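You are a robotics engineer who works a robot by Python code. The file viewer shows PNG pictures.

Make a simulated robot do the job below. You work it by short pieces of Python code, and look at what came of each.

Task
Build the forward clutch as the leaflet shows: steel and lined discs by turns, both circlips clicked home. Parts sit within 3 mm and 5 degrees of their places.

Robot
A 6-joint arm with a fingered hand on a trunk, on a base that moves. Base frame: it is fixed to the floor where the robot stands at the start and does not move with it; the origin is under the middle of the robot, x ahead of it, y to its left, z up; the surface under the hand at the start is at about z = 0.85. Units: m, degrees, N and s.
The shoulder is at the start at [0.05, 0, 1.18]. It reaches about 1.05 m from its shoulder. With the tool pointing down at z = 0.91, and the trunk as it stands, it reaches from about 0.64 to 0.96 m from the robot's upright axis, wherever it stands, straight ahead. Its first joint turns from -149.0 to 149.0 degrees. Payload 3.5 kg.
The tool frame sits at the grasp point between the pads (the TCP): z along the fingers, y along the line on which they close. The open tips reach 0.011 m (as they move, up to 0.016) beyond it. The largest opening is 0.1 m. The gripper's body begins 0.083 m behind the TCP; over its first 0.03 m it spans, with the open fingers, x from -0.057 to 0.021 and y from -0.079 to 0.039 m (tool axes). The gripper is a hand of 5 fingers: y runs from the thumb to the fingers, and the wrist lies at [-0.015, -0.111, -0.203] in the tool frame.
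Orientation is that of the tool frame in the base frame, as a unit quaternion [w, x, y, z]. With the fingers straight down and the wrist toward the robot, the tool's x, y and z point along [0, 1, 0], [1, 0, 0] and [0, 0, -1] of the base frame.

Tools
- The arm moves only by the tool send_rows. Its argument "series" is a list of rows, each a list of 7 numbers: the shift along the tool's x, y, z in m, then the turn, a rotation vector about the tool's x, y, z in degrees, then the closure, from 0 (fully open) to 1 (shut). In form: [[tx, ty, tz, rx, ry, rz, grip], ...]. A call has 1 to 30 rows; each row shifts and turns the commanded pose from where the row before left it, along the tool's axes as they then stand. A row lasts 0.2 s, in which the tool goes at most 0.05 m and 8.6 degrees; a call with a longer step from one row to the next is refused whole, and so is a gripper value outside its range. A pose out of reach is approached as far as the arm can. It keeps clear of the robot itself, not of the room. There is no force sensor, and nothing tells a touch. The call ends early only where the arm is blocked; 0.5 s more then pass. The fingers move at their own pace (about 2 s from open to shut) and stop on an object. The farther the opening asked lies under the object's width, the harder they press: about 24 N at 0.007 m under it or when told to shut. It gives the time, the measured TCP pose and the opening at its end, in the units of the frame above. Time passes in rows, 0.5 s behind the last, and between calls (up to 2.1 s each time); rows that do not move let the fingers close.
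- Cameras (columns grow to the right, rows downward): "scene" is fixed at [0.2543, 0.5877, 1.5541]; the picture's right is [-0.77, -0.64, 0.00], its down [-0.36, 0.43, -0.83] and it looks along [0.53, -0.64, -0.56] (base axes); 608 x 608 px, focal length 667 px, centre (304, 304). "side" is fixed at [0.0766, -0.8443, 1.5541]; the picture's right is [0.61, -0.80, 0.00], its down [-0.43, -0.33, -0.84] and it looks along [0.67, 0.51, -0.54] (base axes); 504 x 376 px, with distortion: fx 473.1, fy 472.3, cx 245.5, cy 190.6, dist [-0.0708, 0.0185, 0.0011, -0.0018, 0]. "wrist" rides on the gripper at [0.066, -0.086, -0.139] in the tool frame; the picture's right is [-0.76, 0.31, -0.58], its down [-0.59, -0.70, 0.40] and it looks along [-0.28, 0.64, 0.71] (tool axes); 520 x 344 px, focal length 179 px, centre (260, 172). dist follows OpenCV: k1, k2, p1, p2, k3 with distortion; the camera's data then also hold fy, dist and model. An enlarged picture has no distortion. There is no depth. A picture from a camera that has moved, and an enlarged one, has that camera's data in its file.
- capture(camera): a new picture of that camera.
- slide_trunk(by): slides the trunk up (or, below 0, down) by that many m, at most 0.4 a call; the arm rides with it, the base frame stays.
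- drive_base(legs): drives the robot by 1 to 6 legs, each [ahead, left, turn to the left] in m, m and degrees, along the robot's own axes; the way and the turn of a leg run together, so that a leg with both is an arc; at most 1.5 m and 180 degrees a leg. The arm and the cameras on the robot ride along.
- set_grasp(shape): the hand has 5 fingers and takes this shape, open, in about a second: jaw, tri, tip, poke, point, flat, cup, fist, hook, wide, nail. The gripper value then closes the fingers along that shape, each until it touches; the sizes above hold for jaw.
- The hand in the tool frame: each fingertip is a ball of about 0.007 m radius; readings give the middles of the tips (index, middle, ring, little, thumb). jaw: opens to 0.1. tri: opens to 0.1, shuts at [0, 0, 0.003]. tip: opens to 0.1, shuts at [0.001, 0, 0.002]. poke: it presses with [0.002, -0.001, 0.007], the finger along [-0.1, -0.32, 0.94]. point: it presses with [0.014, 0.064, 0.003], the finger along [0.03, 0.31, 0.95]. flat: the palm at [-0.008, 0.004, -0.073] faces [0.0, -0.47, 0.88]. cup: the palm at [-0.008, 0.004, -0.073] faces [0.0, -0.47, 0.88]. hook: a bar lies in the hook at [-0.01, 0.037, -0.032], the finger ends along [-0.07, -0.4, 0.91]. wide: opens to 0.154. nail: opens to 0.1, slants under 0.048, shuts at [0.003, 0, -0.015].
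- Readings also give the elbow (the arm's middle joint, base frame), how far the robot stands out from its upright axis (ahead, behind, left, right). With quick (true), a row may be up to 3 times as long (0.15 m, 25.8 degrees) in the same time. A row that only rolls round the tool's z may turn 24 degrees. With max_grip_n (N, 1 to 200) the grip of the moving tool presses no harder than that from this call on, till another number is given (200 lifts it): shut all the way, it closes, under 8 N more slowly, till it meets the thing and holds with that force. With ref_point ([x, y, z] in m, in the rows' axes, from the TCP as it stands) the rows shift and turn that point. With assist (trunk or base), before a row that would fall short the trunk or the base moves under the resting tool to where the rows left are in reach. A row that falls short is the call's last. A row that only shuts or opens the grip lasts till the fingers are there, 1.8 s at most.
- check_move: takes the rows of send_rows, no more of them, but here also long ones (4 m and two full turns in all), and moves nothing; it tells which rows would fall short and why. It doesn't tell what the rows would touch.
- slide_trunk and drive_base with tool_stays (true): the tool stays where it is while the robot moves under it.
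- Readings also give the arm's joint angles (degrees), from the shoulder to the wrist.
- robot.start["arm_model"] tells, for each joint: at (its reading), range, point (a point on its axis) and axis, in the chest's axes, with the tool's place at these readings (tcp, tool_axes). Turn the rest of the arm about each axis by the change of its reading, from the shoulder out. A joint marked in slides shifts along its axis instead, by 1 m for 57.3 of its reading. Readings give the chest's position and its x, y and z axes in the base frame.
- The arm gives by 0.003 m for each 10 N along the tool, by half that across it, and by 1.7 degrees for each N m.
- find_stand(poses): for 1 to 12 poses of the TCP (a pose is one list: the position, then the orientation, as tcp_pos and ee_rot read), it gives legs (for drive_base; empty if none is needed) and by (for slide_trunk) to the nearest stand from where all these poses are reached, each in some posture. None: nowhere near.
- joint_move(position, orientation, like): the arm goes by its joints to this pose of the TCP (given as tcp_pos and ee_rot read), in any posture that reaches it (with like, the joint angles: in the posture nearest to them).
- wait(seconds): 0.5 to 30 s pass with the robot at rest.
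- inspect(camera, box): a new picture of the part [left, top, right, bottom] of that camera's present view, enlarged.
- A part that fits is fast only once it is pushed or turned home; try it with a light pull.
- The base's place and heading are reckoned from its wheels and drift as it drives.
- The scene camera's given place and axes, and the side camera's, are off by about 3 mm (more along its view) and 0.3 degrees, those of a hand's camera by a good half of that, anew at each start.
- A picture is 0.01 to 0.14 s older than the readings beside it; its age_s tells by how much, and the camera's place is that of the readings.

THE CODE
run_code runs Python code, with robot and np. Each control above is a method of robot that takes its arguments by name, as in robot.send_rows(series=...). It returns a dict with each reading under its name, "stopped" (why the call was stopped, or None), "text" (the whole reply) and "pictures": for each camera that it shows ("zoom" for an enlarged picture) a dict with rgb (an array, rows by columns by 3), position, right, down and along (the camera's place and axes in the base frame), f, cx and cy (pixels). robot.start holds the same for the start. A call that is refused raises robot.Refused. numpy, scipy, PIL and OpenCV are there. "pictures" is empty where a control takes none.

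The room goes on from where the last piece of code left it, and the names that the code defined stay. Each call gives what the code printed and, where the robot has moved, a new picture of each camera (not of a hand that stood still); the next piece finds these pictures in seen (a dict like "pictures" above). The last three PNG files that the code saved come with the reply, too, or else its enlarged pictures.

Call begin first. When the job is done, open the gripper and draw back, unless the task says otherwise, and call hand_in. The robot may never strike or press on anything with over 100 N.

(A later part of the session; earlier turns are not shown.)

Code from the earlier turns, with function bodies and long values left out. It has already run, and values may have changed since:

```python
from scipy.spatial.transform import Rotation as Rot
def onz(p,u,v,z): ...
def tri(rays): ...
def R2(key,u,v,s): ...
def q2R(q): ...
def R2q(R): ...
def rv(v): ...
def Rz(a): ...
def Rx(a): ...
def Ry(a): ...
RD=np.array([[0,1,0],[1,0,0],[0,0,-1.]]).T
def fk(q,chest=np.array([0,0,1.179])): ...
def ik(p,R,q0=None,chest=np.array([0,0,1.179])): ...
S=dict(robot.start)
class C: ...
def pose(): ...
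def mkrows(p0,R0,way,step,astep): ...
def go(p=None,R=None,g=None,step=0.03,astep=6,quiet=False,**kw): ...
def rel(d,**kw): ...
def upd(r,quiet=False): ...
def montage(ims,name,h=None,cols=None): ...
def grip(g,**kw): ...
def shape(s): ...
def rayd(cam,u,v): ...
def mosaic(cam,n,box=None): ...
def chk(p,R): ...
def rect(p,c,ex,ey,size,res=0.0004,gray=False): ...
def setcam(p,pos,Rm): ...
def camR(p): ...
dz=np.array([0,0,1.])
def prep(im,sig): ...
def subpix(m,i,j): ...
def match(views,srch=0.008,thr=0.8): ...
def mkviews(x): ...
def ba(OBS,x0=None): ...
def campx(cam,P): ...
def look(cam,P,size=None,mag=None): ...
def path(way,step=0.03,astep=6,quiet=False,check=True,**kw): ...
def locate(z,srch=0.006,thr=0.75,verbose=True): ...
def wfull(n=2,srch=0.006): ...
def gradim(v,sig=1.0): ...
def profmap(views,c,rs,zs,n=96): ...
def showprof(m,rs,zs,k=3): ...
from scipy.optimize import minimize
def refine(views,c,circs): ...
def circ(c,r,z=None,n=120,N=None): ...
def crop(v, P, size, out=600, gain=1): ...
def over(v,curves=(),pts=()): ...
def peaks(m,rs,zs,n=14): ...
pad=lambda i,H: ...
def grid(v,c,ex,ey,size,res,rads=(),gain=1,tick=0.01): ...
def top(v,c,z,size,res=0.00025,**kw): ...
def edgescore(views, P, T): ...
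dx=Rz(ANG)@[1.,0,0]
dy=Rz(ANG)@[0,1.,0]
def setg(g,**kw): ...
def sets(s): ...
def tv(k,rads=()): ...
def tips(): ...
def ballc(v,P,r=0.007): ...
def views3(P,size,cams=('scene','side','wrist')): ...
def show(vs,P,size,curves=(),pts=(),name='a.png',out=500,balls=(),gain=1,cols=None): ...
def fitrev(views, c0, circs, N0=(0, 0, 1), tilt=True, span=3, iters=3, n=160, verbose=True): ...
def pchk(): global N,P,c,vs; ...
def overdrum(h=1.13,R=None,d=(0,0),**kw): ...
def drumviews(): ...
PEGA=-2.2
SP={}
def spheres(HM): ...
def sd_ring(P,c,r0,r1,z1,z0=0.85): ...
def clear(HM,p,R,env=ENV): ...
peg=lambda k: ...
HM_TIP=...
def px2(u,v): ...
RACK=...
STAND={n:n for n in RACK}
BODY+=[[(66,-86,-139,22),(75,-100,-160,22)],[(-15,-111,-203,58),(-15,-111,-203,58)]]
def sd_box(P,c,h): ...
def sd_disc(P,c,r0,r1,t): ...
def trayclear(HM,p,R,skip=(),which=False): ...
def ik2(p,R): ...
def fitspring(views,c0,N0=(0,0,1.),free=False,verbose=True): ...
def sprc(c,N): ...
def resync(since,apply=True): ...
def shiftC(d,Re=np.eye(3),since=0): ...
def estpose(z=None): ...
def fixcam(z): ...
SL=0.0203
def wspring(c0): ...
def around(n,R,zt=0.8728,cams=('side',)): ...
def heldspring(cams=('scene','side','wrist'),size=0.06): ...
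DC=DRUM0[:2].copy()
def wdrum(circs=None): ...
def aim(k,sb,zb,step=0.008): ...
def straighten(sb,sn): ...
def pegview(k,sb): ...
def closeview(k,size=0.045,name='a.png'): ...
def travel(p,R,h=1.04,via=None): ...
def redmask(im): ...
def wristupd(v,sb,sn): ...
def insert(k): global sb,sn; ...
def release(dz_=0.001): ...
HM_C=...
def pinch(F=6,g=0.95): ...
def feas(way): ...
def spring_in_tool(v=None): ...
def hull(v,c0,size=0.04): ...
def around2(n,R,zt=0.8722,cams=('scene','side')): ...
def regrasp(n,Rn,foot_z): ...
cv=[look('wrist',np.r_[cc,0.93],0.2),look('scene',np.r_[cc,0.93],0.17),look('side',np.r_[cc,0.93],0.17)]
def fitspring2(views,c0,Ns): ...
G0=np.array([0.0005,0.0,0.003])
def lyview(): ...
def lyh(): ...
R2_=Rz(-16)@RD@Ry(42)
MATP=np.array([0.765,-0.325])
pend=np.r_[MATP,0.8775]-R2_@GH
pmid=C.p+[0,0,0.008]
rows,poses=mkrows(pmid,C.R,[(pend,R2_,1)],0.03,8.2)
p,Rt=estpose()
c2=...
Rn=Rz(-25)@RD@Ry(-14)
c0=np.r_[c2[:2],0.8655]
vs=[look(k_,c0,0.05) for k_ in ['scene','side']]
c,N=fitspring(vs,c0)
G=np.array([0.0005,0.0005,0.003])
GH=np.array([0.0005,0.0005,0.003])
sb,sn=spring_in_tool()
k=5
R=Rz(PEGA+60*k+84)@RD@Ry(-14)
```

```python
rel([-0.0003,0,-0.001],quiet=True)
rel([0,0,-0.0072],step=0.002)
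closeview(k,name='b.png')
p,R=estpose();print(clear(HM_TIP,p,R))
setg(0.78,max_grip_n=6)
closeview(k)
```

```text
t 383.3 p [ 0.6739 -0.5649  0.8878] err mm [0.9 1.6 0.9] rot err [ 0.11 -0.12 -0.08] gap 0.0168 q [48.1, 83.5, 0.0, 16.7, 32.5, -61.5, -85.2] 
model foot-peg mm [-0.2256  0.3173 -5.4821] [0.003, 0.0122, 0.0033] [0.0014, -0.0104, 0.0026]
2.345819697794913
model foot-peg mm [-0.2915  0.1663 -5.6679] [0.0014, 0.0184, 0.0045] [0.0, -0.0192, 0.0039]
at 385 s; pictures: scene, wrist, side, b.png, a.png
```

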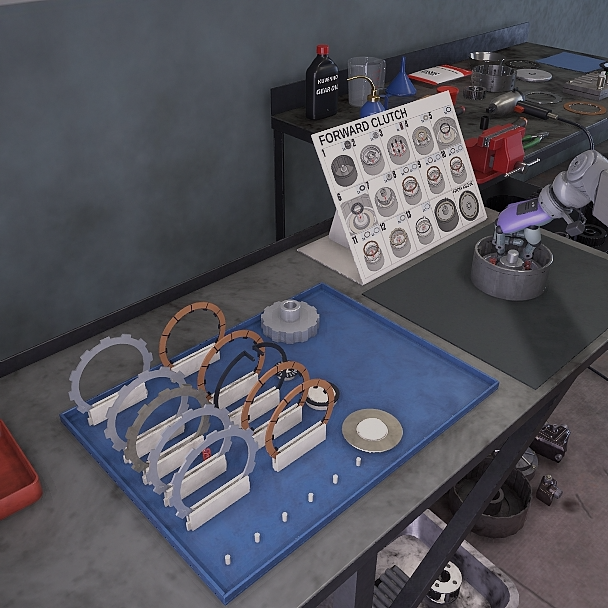

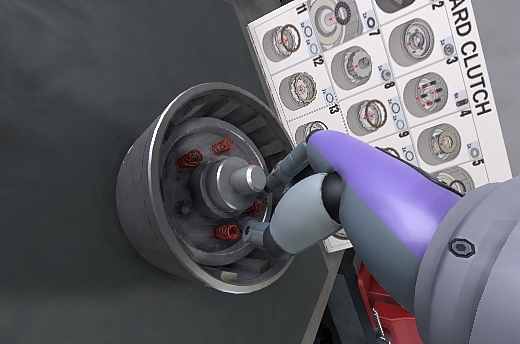

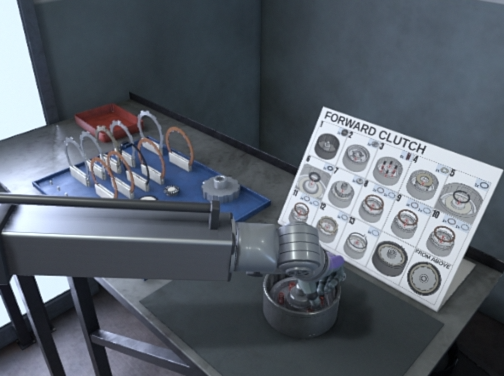

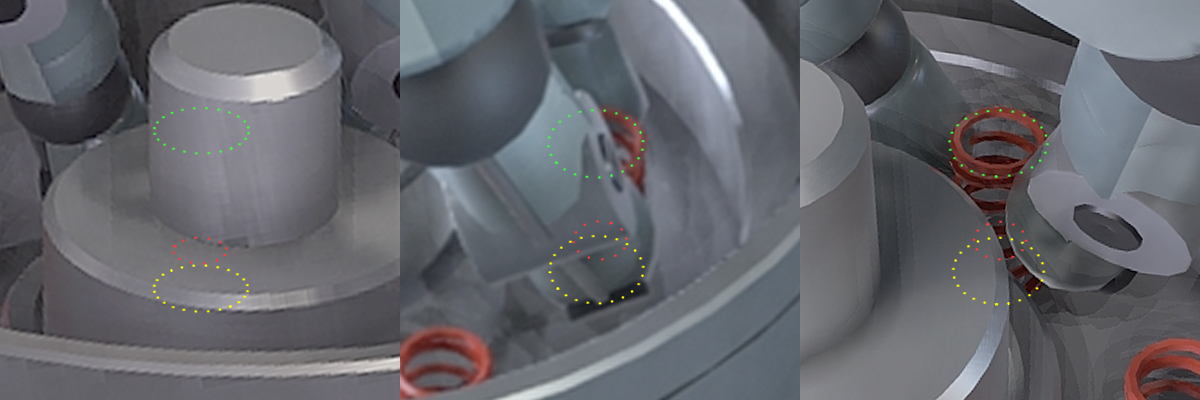

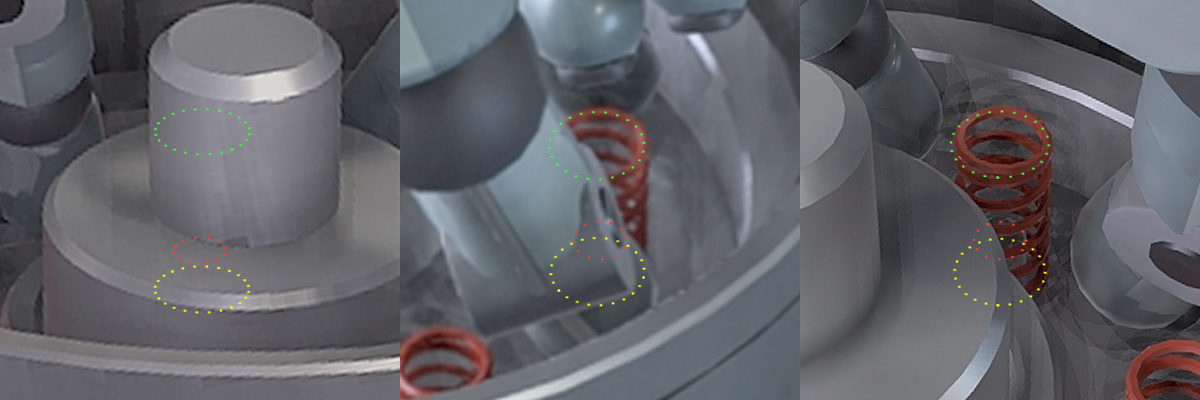

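```python
rel([0,0,0.03],step=0.005,quiet=True);rel([0,0,0.04],step=0.015,quiet=True)
v=wdrum();P=np.r_[DC,0.88]
show([look('side',P,0.14),v],P,0.13,out=400,gain=1.4)
def rr(v,c,ex,ey,res,W,H,u,w_):
    P=np.array(c)+(u-W/2)*res*np.array(ex)+(w_-H/2)*res*np.array(ey);d=P-v['position'];return v['position'],d/np.linalg.norm(d)
cc3=np.r_[RACK['CC'],0.922]
def T(a,b,c_): 
    P,e=tri([rr(v_,cc3,-dy,-dz,0.0003,533,533,*uv) for v_,uv in zip(cv,[a,(b[0]-533,b[1]),(c_[0]-1066,c_[1])])]);print(P,np.round([P@dx,P@dy],4),np.round(np.array(e)*1000,1));return P
EL=T((199,353),(814,135),(1143,131));ER=T((279,353),(871,132),(1200,130))
for yaw in [82.7]:
    R=Rz(yaw)@RD@Ry(-48);print(ik2((EL+ER)/2,R))
```

```text
[0.7564 0.0845 0.9863] [0.7395 0.1799] [0.7 0.5 0.7]
[0.7543 0.0683 0.9868] [0.7395 0.1636] [0.7 0.3 0.6]
([2, 85, 0, 4, 48, -46, -124], 0.0)
at 388 s; pictures: scene, wrist, side, a.png
```

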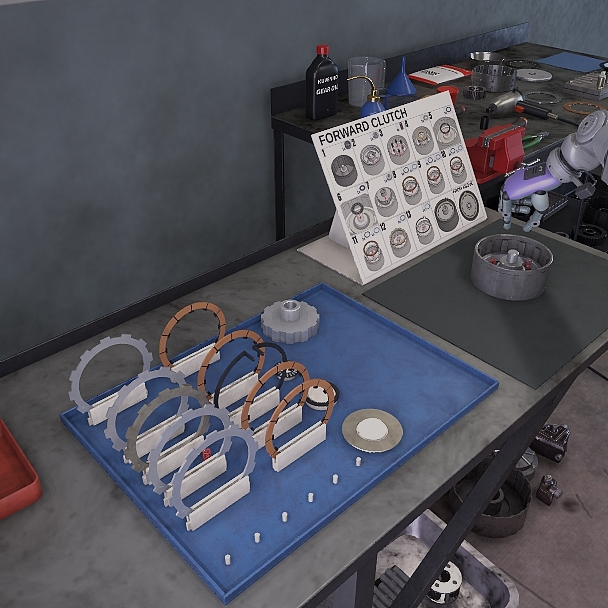

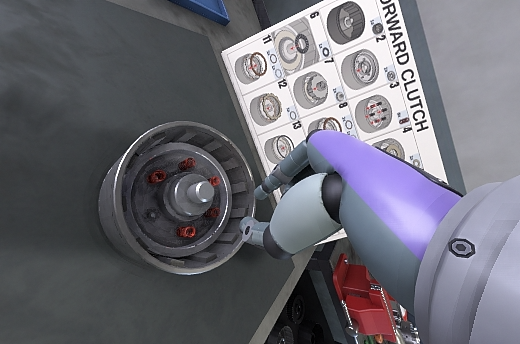

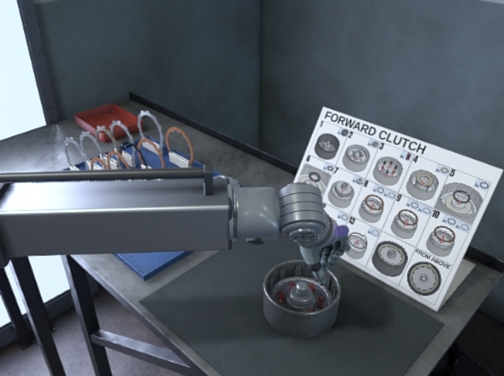

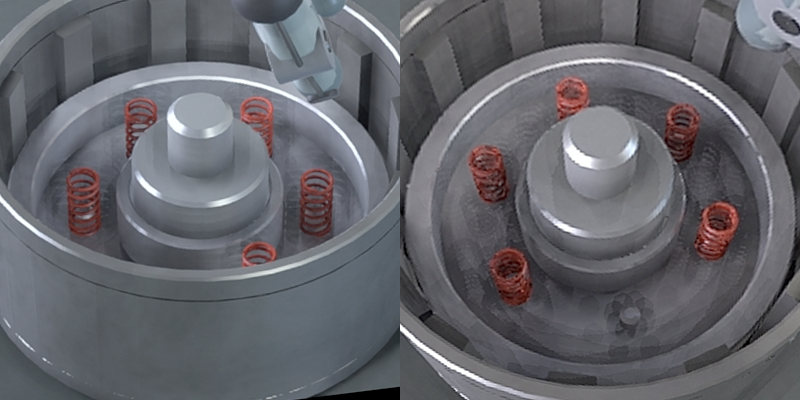

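```python
EM=(EL+ER)/2
Rc=Rz(82.7)@RD@Ry(-48)
gp=EM+dx*0.010
setg(0.68)
travel(gp+[0,0,0.06]-Rc@G0,Rz(10)@RD,h=1.05)
go(gp+[0,0,0.05]-Rc@G0,Rc,quiet=True)
go(gp+[0,0,0.018]-Rc@G0,Rc,step=0.01)
vs=[look(k_,gp,0.07) for k_ in ['scene','side','wrist']]
EV=[crop(v_,gp,0.06,500,1.5) for v_ in vs]
montage([over(v_,pts=[EL,ER,EL+dx*0.023,ER+dx*0.023]) for v_ in EV],'a.png')
```

```text
t 404.0 p [0.7644 0.0758 1.0061] err mm [ 1.   0.4 -0.9] rot err [ 0.16 -0.31 -0.16] gap 0.0263 q [1.9, 87.3, 0.0, 4.6, 47.5, -47.6, -121.8]
at 404 s; pictures: scene, wrist, side, a.png
```

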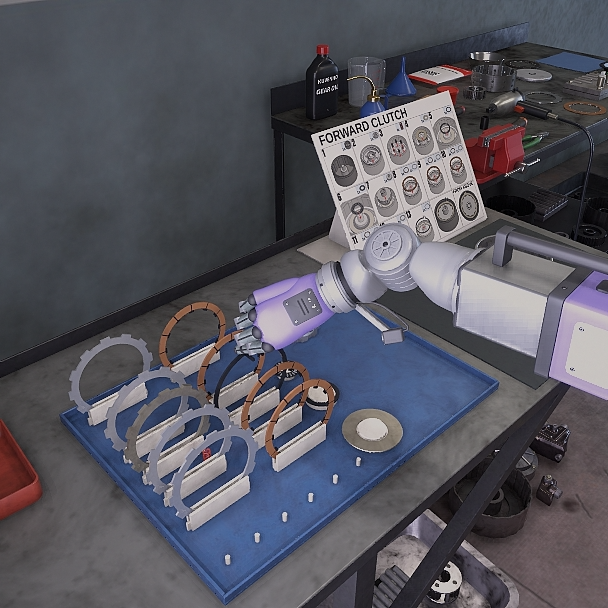

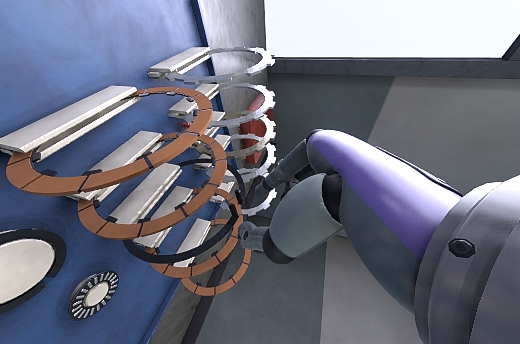

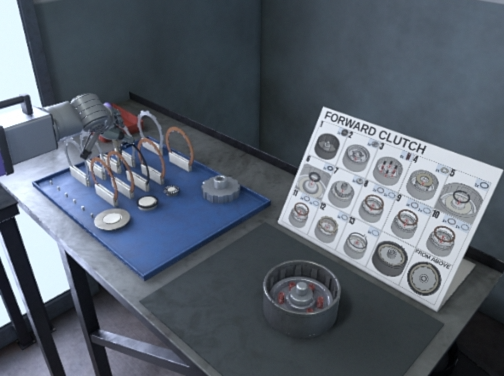

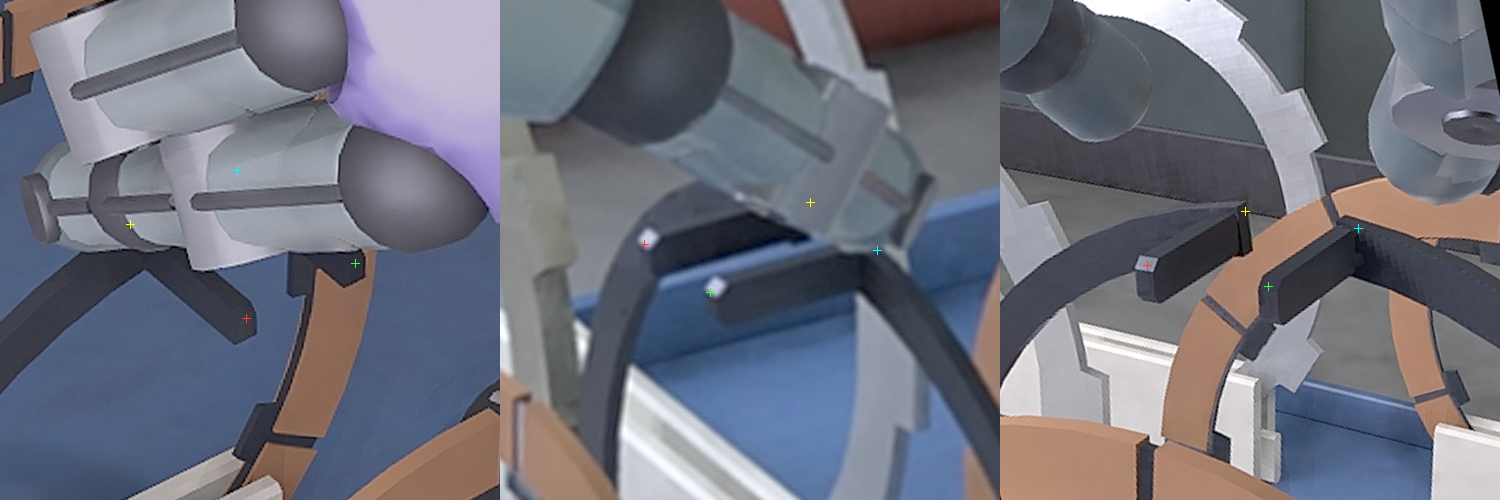

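```python
gp=EM+dx*0.011-[0,0,0.0021]
p,Rt=estpose();e=p-C.p;print(e*1000)
go(gp-Rc@G0-e,Rc,step=0.005)
p,Rt=estpose();print(Rt.T@(gp-p)*1000)
vs=[look(k_,gp,0.07) for k_ in ['side','wrist']]
tp=p+np.array([[0.0005,0.022,0.0035],[0,-0.0225,0.003]])@Rt.T
show(vs,gp,0.06,[np.linspace(tp[0],tp[1],30)],pts=[gp+dy*0.0095,gp-dy*0.0095],balls=tp,out=500,gain=1.5)
```

```text
[ 0.6517 -0.0639 -0.7566]
t 405.1 p [0.765  0.0744 0.9874] err mm [ 1.3 -0.9 -0.2] rot err [ 0.01 -0.25 -0.09] gap 0.0263 q [1.9, 85.4, 0.0, 4.7, 48.8, -46.3, -123.8] 
[1.0414 1.3812 3.0917]
at 405 s; pictures: scene, wrist, side, a.png
```

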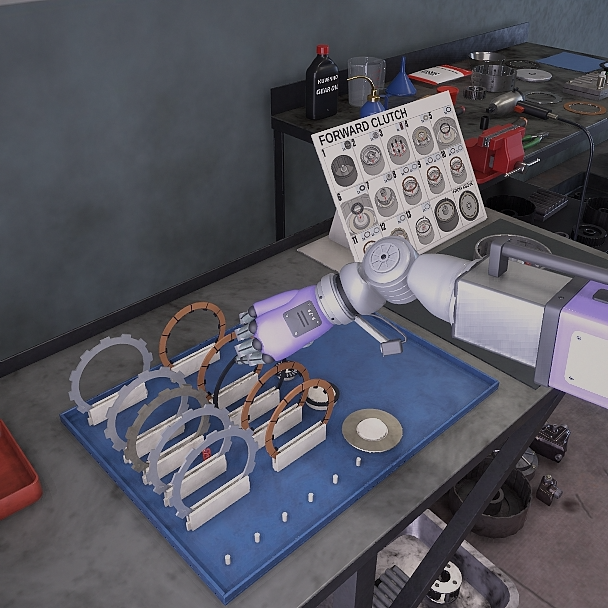

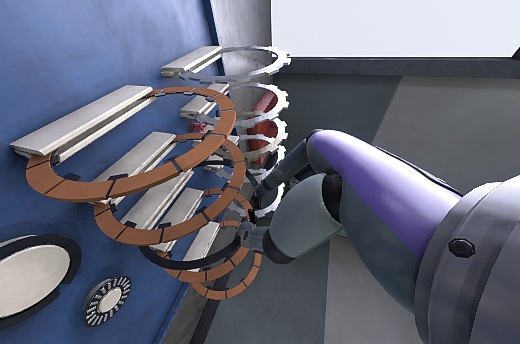

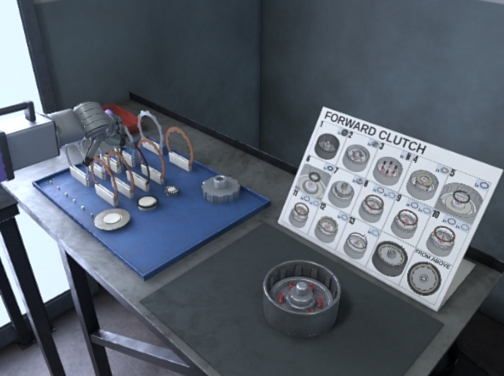

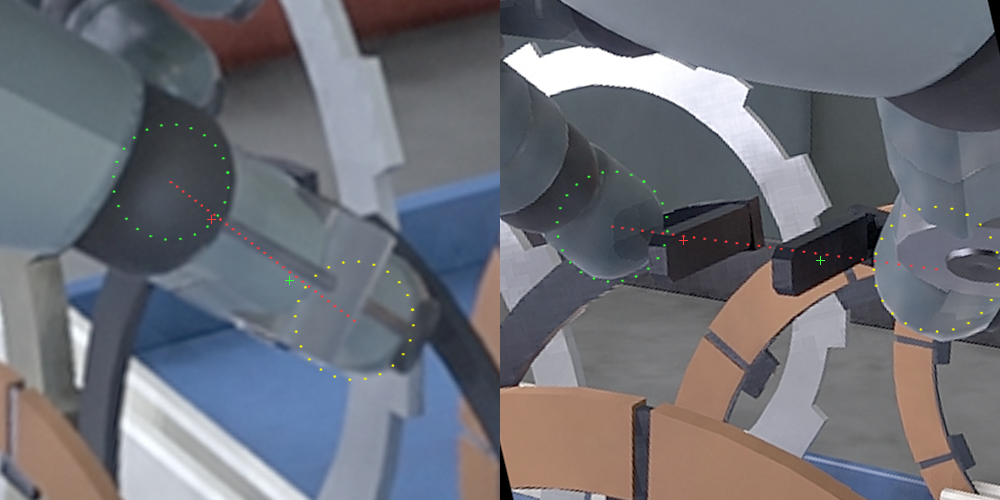

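```python
t=setg(0.88,max_grip_n=12);print(t[0],t[4],S['finger_gap'])
rel([0,0,0.012],step=0.004);print(S['fingertips'][0],S['fingertips'][4])
rel([0,0,0.028],step=0.007);print(S['fingertips'][0],S['fingertips'][4])
P=np.r_[RACK['CC'],0.96]
vs=[look(k_,P,0.17) for k_ in ['scene','side','wrist']]
show(vs,P,0.17,out=450,gain=1.4)
```

```text
[0.0019 0.0144 0.0025] [ 0.0013 -0.0143  0.0029] 0.0198
t 407.8 p [0.7659 0.074  0.9991] err mm [ 2.2 -1.3 -0.5] rot err [ 0.07 -0.15 -0.2 ] gap 0.0113 q [1.9, 86.6, 0.0, 4.7, 47.9, -47.1, -122.5] 
[0.0009, 0.0124, 0.0031] [0.0005, -0.0164, 0.0034]
t 409.2 p [0.7642 0.0751 1.0282] err mm [ 0.5 -0.2  0.6] rot err [-0.03 -0.14  0.01] gap 0.0126 q [1.9, 89.5, 0.0, 4.6, 46.0, -49.1, -119.6] 
[0.0, 0.014, 0.0035] [0.0014, -0.0149, 0.004]
at 409 s; pictures: scene, wrist, side, a.png
```

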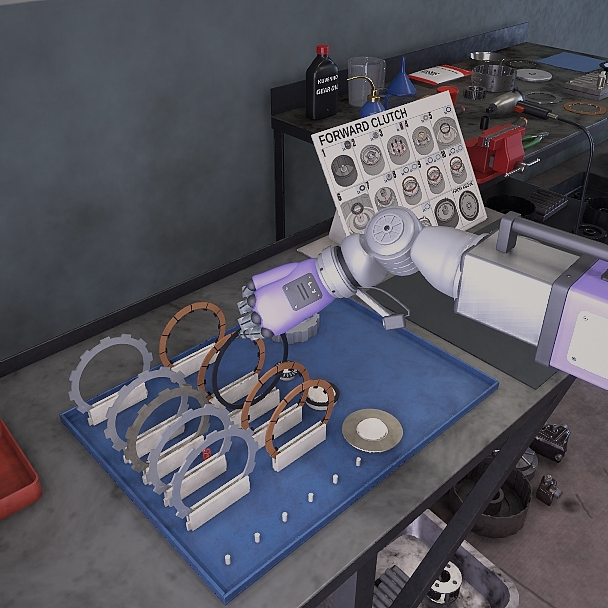

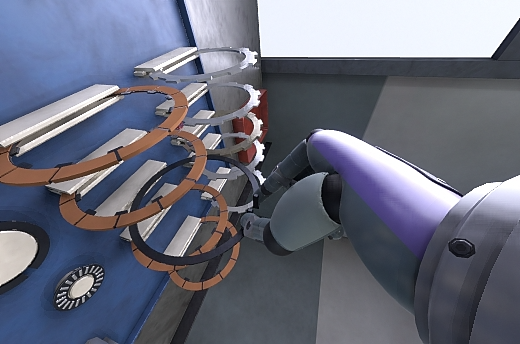

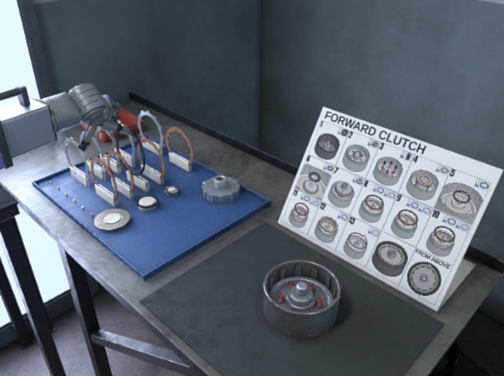

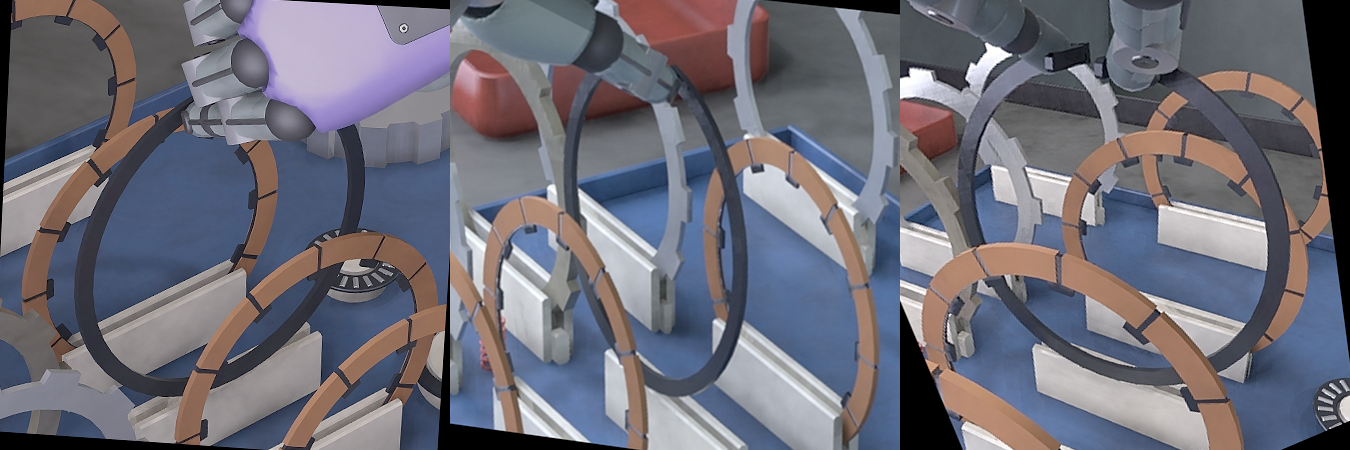

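```python
rel([0,0,0.015],quiet=True)
rel(-dy*0.20,step=0.025,quiet=True)
Rl=Rz(-10)@RD@Ry(-48)
go(np.array([0.725,-0.115,1.02])-Rl@G0,Rl,step=0.02,astep=6)
print(S['fingertips'][0],S['fingertips'][4])
p,Rt=estpose();gp=p+Rt@G0;a=Rz(-10)@[0,1.,0]
c0=gp-a*0.0135-[0,0,0.063]
vs=[look(k_,c0,0.17) for k_ in ['scene','side','wrist']]
CCM=[(0.0665,0.0015),(0.0665,-0.0015),(0.0597,0.0015),(0.0597,-0.0015)]
c,N=fitrev(vs,c0,CCM,N0=a,span=6)
show(vs,c0,0.16,[circ(c+N*z,r,N=N) for r,z in CCM[::2]],out=450,gain=1.4)
print(c0,a,np.linalg.norm(c-gp))
```

```text
t 417.4 p [ 0.7258 -0.1131  1.0229] err mm [0.5 0.  0.5] rot err [-0.25  0.05 -0.31] gap 0.0146 q [-4.3, 89.0, 0.0, 6.5, -54.3, -63.8, 11.7] 
[0.0007, 0.0153, 0.0036] [0.0007, -0.0151, 0.0039]
fit c [ 0.7244 -0.1156  0.9544] N [0.2305 0.9649 0.1255] tilt deg 82.79 score [0.164 0.161 0.149 0.148 0.147]
[ 0.7228 -0.1286  0.957 ] [0.1736 0.9848 0.    ] 0.06562213702732994
at 417 s; pictures: scene, wrist, side, a.png
```

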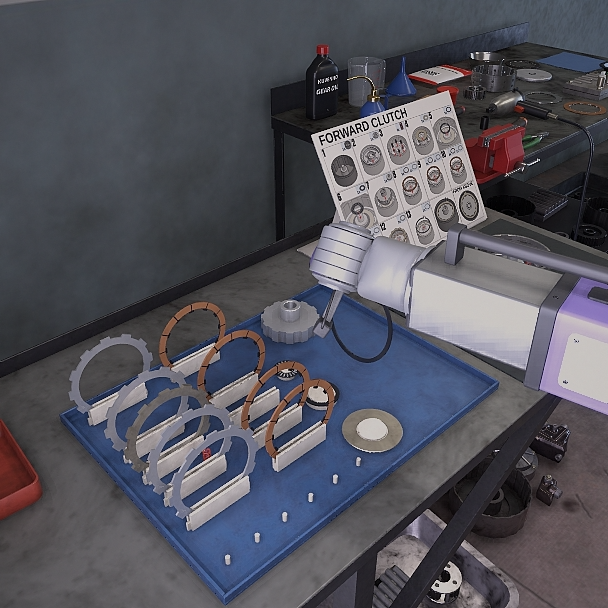

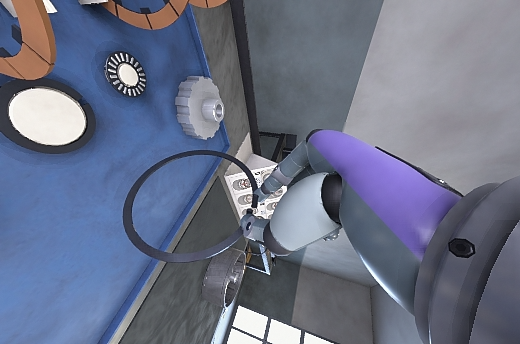

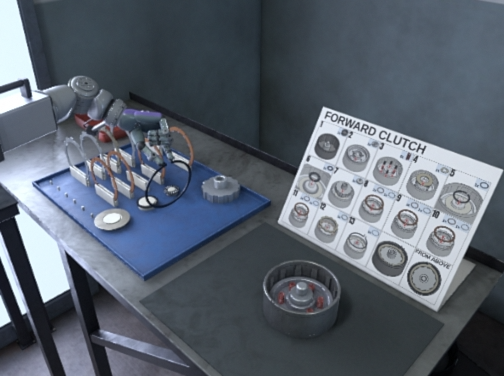

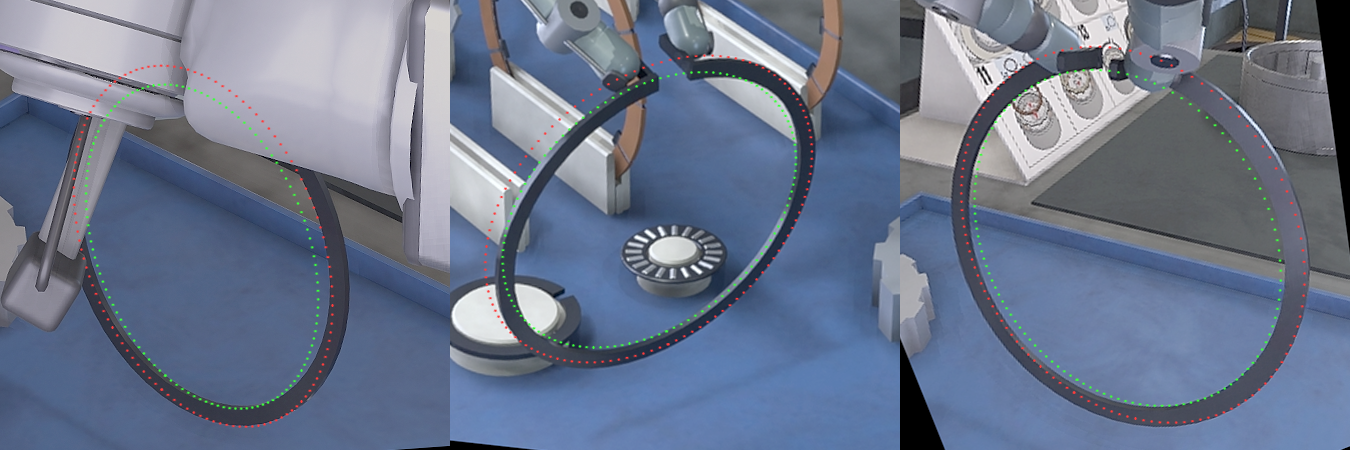

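```python
a=Rz(-10)@[0,1.,0];B=np.array([0.731,-0.086,0.8545]);Lr=0.1305
way=[]
way.append((B-a*0.012+[0,0,Lr+0.003]-Rl@G0,Rl,C.g))
th0=np.degrees(np.arcsin(0.012/Lr));th1=np.degrees(np.arccos(0.0175/Lr))
for s_ in np.linspace(0,1,15)[1:]:
    th=np.radians(th0+(th1-th0)*s_);R=Rz(-10)@RD@Ry(-48+76*s_)
    way.append((B-a*(Lr*np.sin(th)+0.004*s_)+[0,0,Lr*np.cos(th)+0.001]-R@G0,R,C.g))
print(way[-1][0],min((trayclear(HM_C,p_,R_,which=True) for p_,R_,_ in way),key=lambda a:a[1]))
path(way[:8],step=0.015,astep=6);print(S['fingertips'][0],S['fingertips'][4])
P=B-a*0.05+[0,0,0.04];v1=look('side',P,0.17)
if S['fingertips'][0][1]-S['fingertips'][4][1]>0.026:
    path(way[8:],step=0.015,astep=6);print(S['fingertips'][0],S['fingertips'][4])
P=B-a*0.07+[0,0,0.01]
show([v1]+[look(k_,P,0.17) for k_ in ['scene','wrist']],P,0.17,out=450,gain=1.4)
```

```text
[ 0.7075 -0.2191  0.8754] ('floor', np.float64(12.0))
t 420.0 p [ 0.7165 -0.1778  0.9533] err mm [ 1.5 -0.9  0.5] rot err [-0.22 -0.48 -0.3 ] gap 0.012 q [13.9, 87.5, 0.0, 5.4, -7.6, -49.4, -4.1] 
[0.0007, 0.0133, 0.0032] [-0.0004, -0.0155, 0.0032]
t 422.7 p [ 0.7073 -0.2215  0.875 ] err mm [-0.2 -2.4 -0.4] rot err [-0.22  0.07 -0.27] gap 0.012 q [30.1, 77.9, 0.0, 8.3, 42.8, -54.8, -28.7] 
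[0.0007, 0.0133, 0.0032] [0.0011, -0.0149, 0.0034]
at 423 s; pictures: scene, wrist, side, a.png
```

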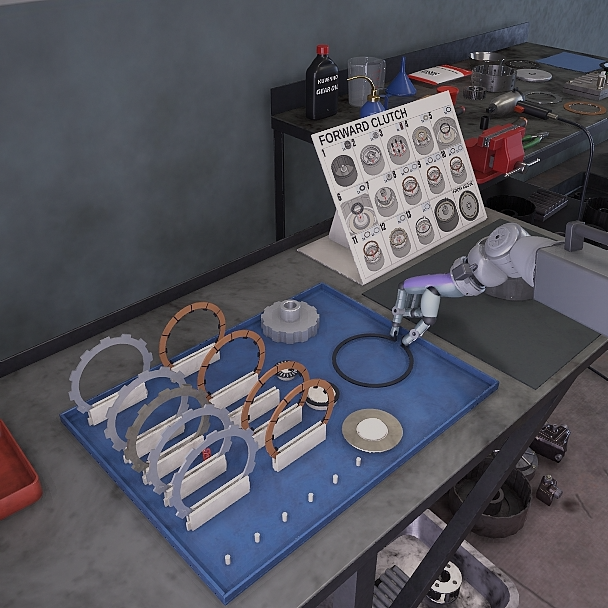

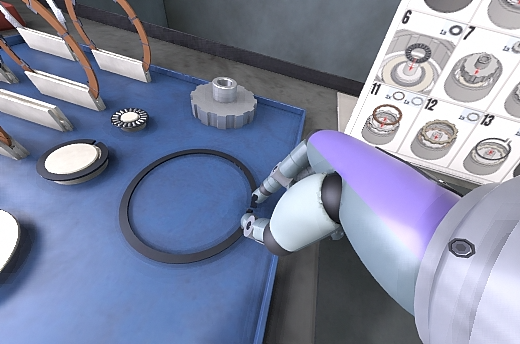

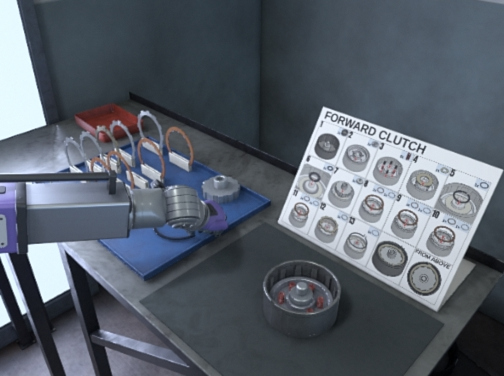

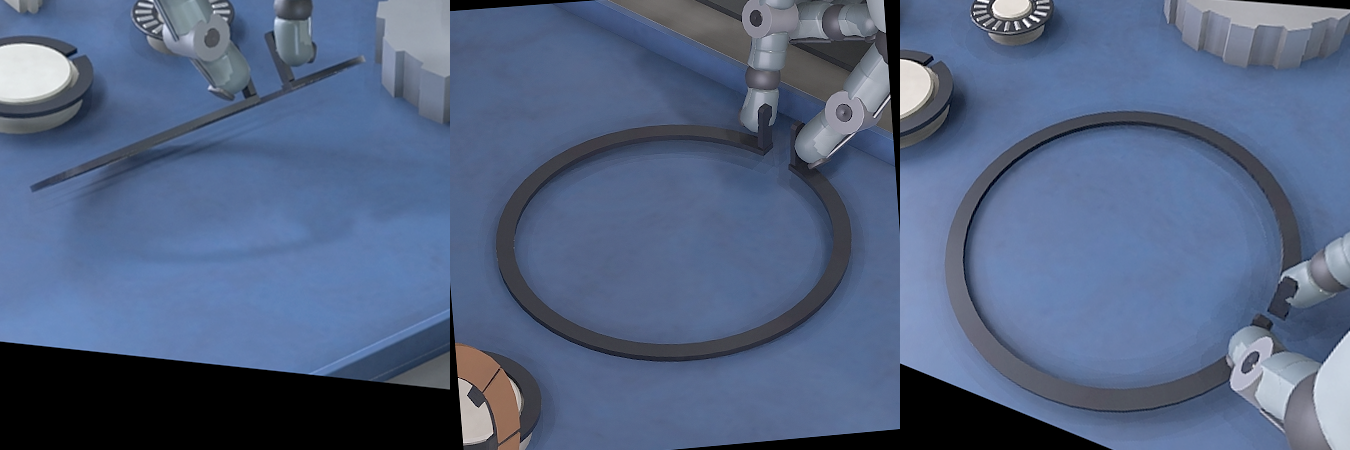

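```python
rel([0,0,-0.0015],quiet=True)
setg(0.66);rel([0,0,0.04],step=0.008,quiet=True)
STAND['CC']=None
go([0.70,-0.2,1.03],Rz(-7.3)@RD,quiet=True)
sets('tri');setg(0.75,max_grip_n=200)
def outline(kind,n=4):
    # points and tangents of one face, in the disc's own plane
    segs=[]
    def arc(r,a0,a1,m):
        a=np.radians(a0+(a1-a0)*(np.arange(m)+.5)/m);segs.append((np.stack([r*np.cos(a),r*np.sin(a),0*a],1),np.stack([-np.sin(a),np.cos(a),0*a],1)))
    def line(p,q,m):
        t=((np.arange(m)+.5)/m)[:,None];p=np.r_[p,0];q=np.r_[q,0];segs.append((p+(q-p)*t,np.tile((q-p)/np.linalg.norm(q-p),(m,1))))
    D=DIM[kind]
    for k_ in range(12):
        a=30*k_;e=np.array([np.cos(np.radians(a)),np.sin(np.radians(a))]);t=np.array([-e[1],e[0]]);h=D['w']/2
        rb,ro=(D['ro'],D['ri']) if kind!='L' else (D['ri'],D['ro'])
        ha=np.degrees(np.arcsin(h/rb));b=np.sqrt(rb*rb-h*h)
        arc(ro,a-15,a+15,8);arc(rb,a+ha,a+30-ha,4)
        line(e*D['rt']-t*h,e*D['rt']+t*h,4);line(e*b+t*h,e*D['rt']+t*h,4);line(e*b-t*h,e*D['rt']-t*h,4)
    return np.vstack([s_[0] for s_ in segs]),np.vstack([s_[1] for s_ in segs])
DIM={'S':dict(ri=.0523,ro=.0623,rt=.0665,w=.0148,t=.0026),'P':dict(ri=.0523,ro=.0623,rt=.0665,w=.0148,t=.005),'L':dict(ri=.0523,ro=.0623,rt=.0488,w=.009,t=.0036)}
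def discpts(kind,c,R):
    P,T=outline(kind);t=DIM[kind]['t']/2
    return c+np.vstack([P+[0,0,t],P-[0,0,t]])@R.T,np.vstack([T,T])@R.T
def fitdisc(views,kind,c0,R0,sig=(2,2,2,2,2,3),n=1500,verbose=True,zmin=0):
    # sig: mm along the disc's axes, mm at the rim for the turns
    P,T=outline(kind);t=DIM[kind]['t']/2;P2=np.vstack([P+[0,0,t],P-[0,0,t]]);T2=np.vstack([T,T]);sig=np.array(sig,float)
    keep=np.repeat(((c0+P2@R0.T)[:,2].reshape(-1,4).mean(1)>zmin),4);P2,T2=P2[keep],T2[keep]
    def mk(x): return c0+R0@x[:3]*1e-3,R0@Rot.from_rotvec(x[3:]/60).as_matrix()
    def f(x,vs):
        c,R=mk(x);return -edgescore(vs,c+P2@R.T,T2@R.T)+2e-4*np.sum((x/sig)**2)
    blur=[]
    for v in views:
        b={k_:v[k_] for k_ in v if k_ not in('gx','gy')};gradim(b,v['f']*0.0009/np.linalg.norm(c0-v['position']));b['gx']*=2;b['gy']*=2;blur.append(b)
    Xs=np.random.default_rng(1).normal(size=(n,6))*sig;Xs[0]=0;sc=np.array([f(x,blur) for x in Xs]);best=[]
    for i in np.argsort(sc)[:10]:
        x=minimize(f,Xs[i],args=(blur,),method='Nelder-Mead',options=dict(initial_simplex=Xs[i]+np.vstack([np.zeros(6),np.diag(np.minimum(sig,1.2))]),xatol=.1,fatol=3e-4)).x
        s=minimize(f,x,args=(views,),method='Nelder-Mead',options=dict(initial_simplex=x+np.vstack([np.zeros(6),np.diag(np.minimum(sig,.6))]),xatol=.04,fatol=1e-4));best.append((s.fun,s.x))
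    best.sort(key=lambda b:b[0]);c,R=mk(best[0][1])
    if verbose: print('disc c',c,'N',R[:,2],'x',np.round(best[0][1],1),'score',np.round([-b[0] for b in best[:4]],3))
    return c,R
RUP=np.stack([dz,dy,np.cross(dz,dy)],1)   # disc x up, normal toward the robot
def rackfit(slot,kind,cams=('scene','side','wrist'),name='a.png'):
    c0=np.r_[RACK[slot],0.9165 if kind=='L' else 0.921]
    vs=[look(k_,c0,0.15) for k_ in cams]
    c,R=fitdisc(vs,kind,c0,RUP,sig=(1,2,1,1,2,2 if kind!='L' else 5),zmin=0.89)
    show(vs,c0,0.15,[discpts(kind,c,R)[0][:288]],out=450,name=name)
    print('top',c+R[:,0]*0.057,'phase',np.degrees(np.arctan2(R[:,0]@dy,R[2,0])))
    return c,R
RG=Rz(-7.3)@RD
travel(np.r_[RACK['S2'],1.03],RG)
cS,RS2=rackfit('S2','S')
```

```text
disc c [0.7465 0.2131 0.9225] N [-0.9919  0.1266  0.0061] x [1.5 1.  3.7 0.  0.4 0.1] score [0.163 0.161 0.161 0.161]
top [0.7469 0.2131 0.9795] phase 0.06262342103905072
at 436 s; pictures: scene, wrist, side, a.png
```

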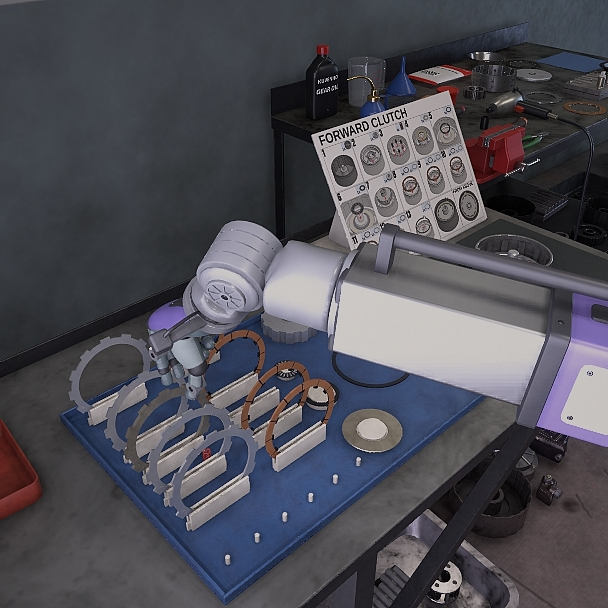

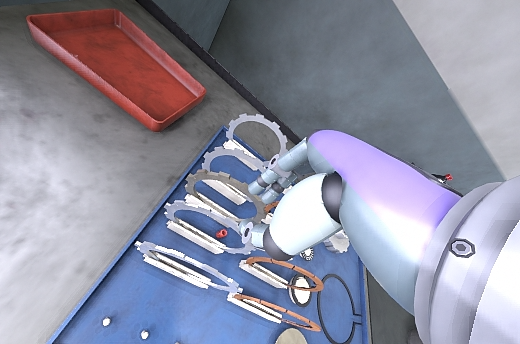

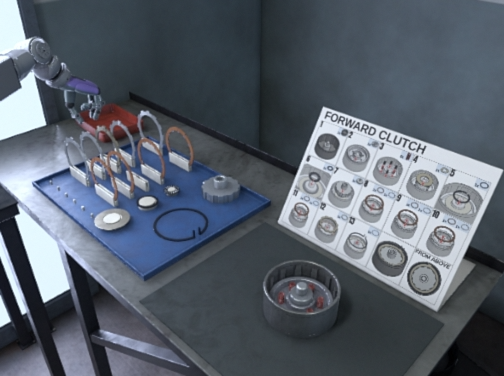

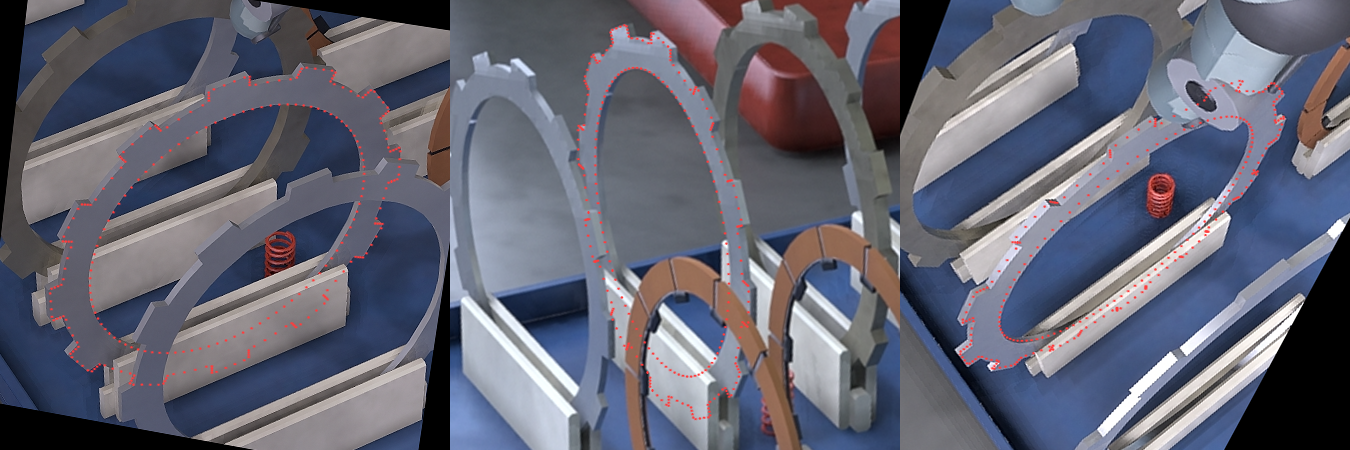

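```python
GD=np.array([0,0,0.0031])
gp=cS+RS2[:,0]*0.0572
setg(0.8)
go(gp+[0,0,0.022]-RG@GD,RG,step=0.015,quiet=True)
p,Rt=estpose();e=p-C.p;print(e*1000)
go(gp-RG@GD-e,RG,step=0.007)
p,Rt=estpose()
vs=[look(k_,gp,0.07) for k_ in ['scene','side','wrist']]
show(vs,gp,0.07,[discpts('S',cS,RS2)[0]],balls=p+np.array(S['fingertips'])[[0,1,4]]@Rt.T,out=450,gain=1.2)
```

```text
[ 0.9097 -0.3397 -0.0225]
t 438.7 p [0.7463 0.2137 0.9816] err mm [ 0.3  0.2 -1.2] rot err [-0.26 -0.23 -0.08] gap 0.0209 q [-20.0, 90.6, 0.0, 8.1, -19.3, -58.1, 32.9]
at 439 s; pictures: scene, wrist, side, a.png
```

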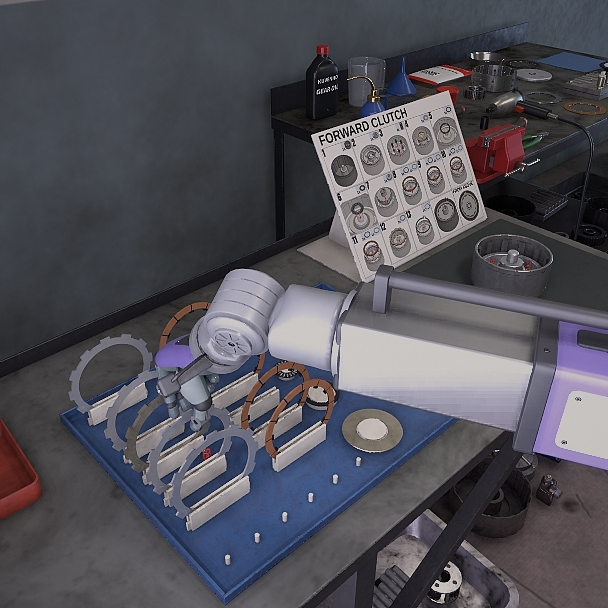

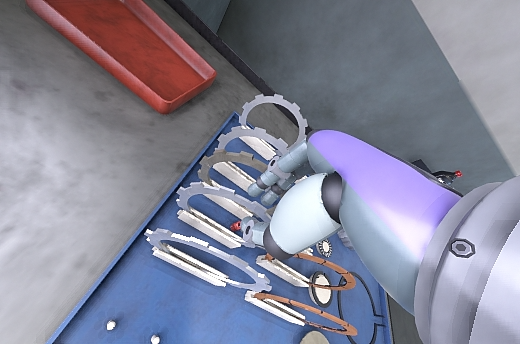

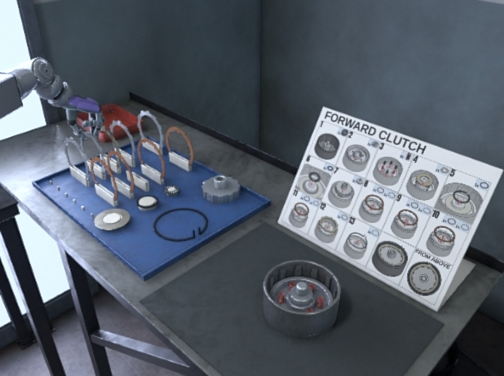

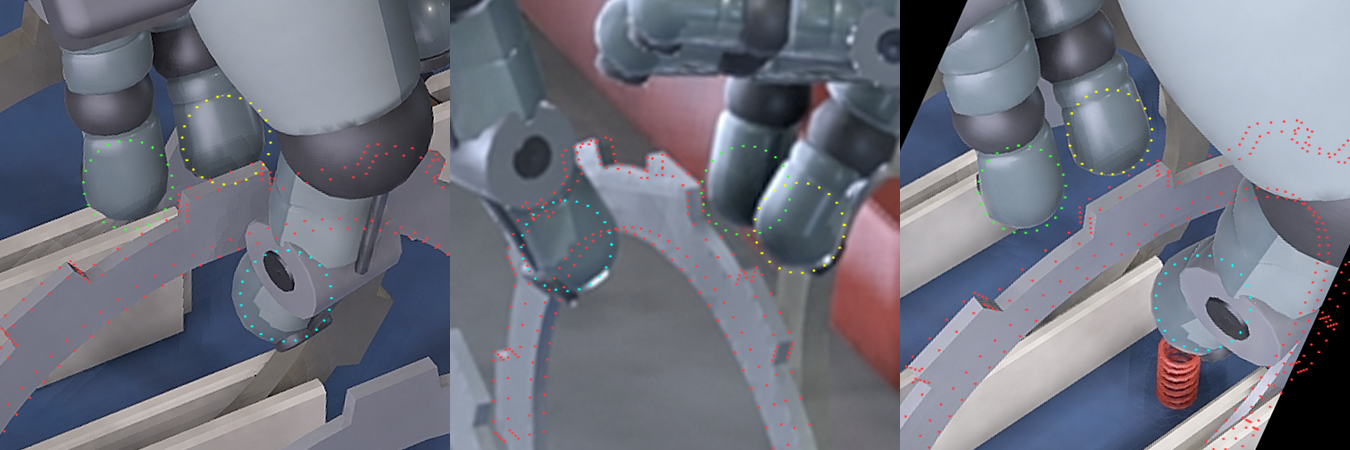

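```python
rel([0,0,-0.0005],quiet=True)
t=setg(1.0,max_grip_n=16);print(t[[0,1,4]],S['finger_gap'])
rel([0,0,0.035],step=0.007);print(np.array(S['fingertips'])[[0,1,4]])
rel([0,0,0.11],step=0.025,quiet=True)
cc2=dx[:2]*0.7643+dy[:2]*0.1655
go(np.r_[cc2,C.p[2]],RG,step=0.025)
def helddisc(kind,cams=('scene','side','wrist'),sig=(1,1.5,3,1.5,4,2),name='a.png',prior=None,n=1500):
    p,Rt=estpose()
    ct,Rd=prior or (np.array([0,0,0.0031+0.0572]),RG.T@RUP)
    c0=p+Rt@ct;vs=[look(k_,c0,0.15) for k_ in cams]
    c,R=fitdisc(vs,kind,c0,Rt@Rd,sig=sig,n=n)
    show(vs,c,0.15,[discpts(kind,c,R)[0][:288]],out=450,name=name)
    ct2,Rd2=Rt.T@(c-p),Rt.T@R
    print('in tool',ct2*1000,'rot',Rot.from_matrix(Rd2@(RG.T@RUP).T).as_rotvec(degrees=True),np.array(S['fingertips'])[[0,1,4]].ravel()*1000)
    return c,R,ct2,Rd2,vs
c,R,ct,Rd,vs=helddisc('S')
```

```text
[[ 0.0076  0.0096  0.0018]
 [-0.0089  0.008   0.0038]
 [ 0.0003 -0.005   0.0025]] 0.0057
t 442.3 p [0.7481 0.2148 1.0173] err mm [ 2.1  1.3 -0. ] rot err [-0.1  -0.24 -0.08] gap 0.0049 q [-20.0, 93.8, 0.0, 8.1, -18.7, -61.1, 31.7] 
[[ 0.0086  0.0112  0.0027]
 [-0.0097  0.0031  0.0027]
 [ 0.0021 -0.0044  0.0023]]
t 445.4 p [0.7802 0.0665 1.1268] err mm [ 1.1 -0.5 -0.5] rot err [-0.1  -0.24  0.01] gap 0.0055 q [-6.1, 103.8, 0.0, 9.1, -8.8, -67.6, 14.2] 
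disc c [0.7868 0.0662 1.0676] N [-0.9646  0.2271  0.1338] x [ 0.6  0.2 -7.2 -6.3  8.1 -1.1] score [0.131 0.128 0.127 0.121]
in tool [ 0.1764  7.1787 59.6999] rot [7.7671 1.0352 5.9747] [ 6.8 10.   1.8 -8.9  5.9  2.7  1.5 -4.8  2.8]
at 445 s; pictures: scene, wrist, side, a.png
```

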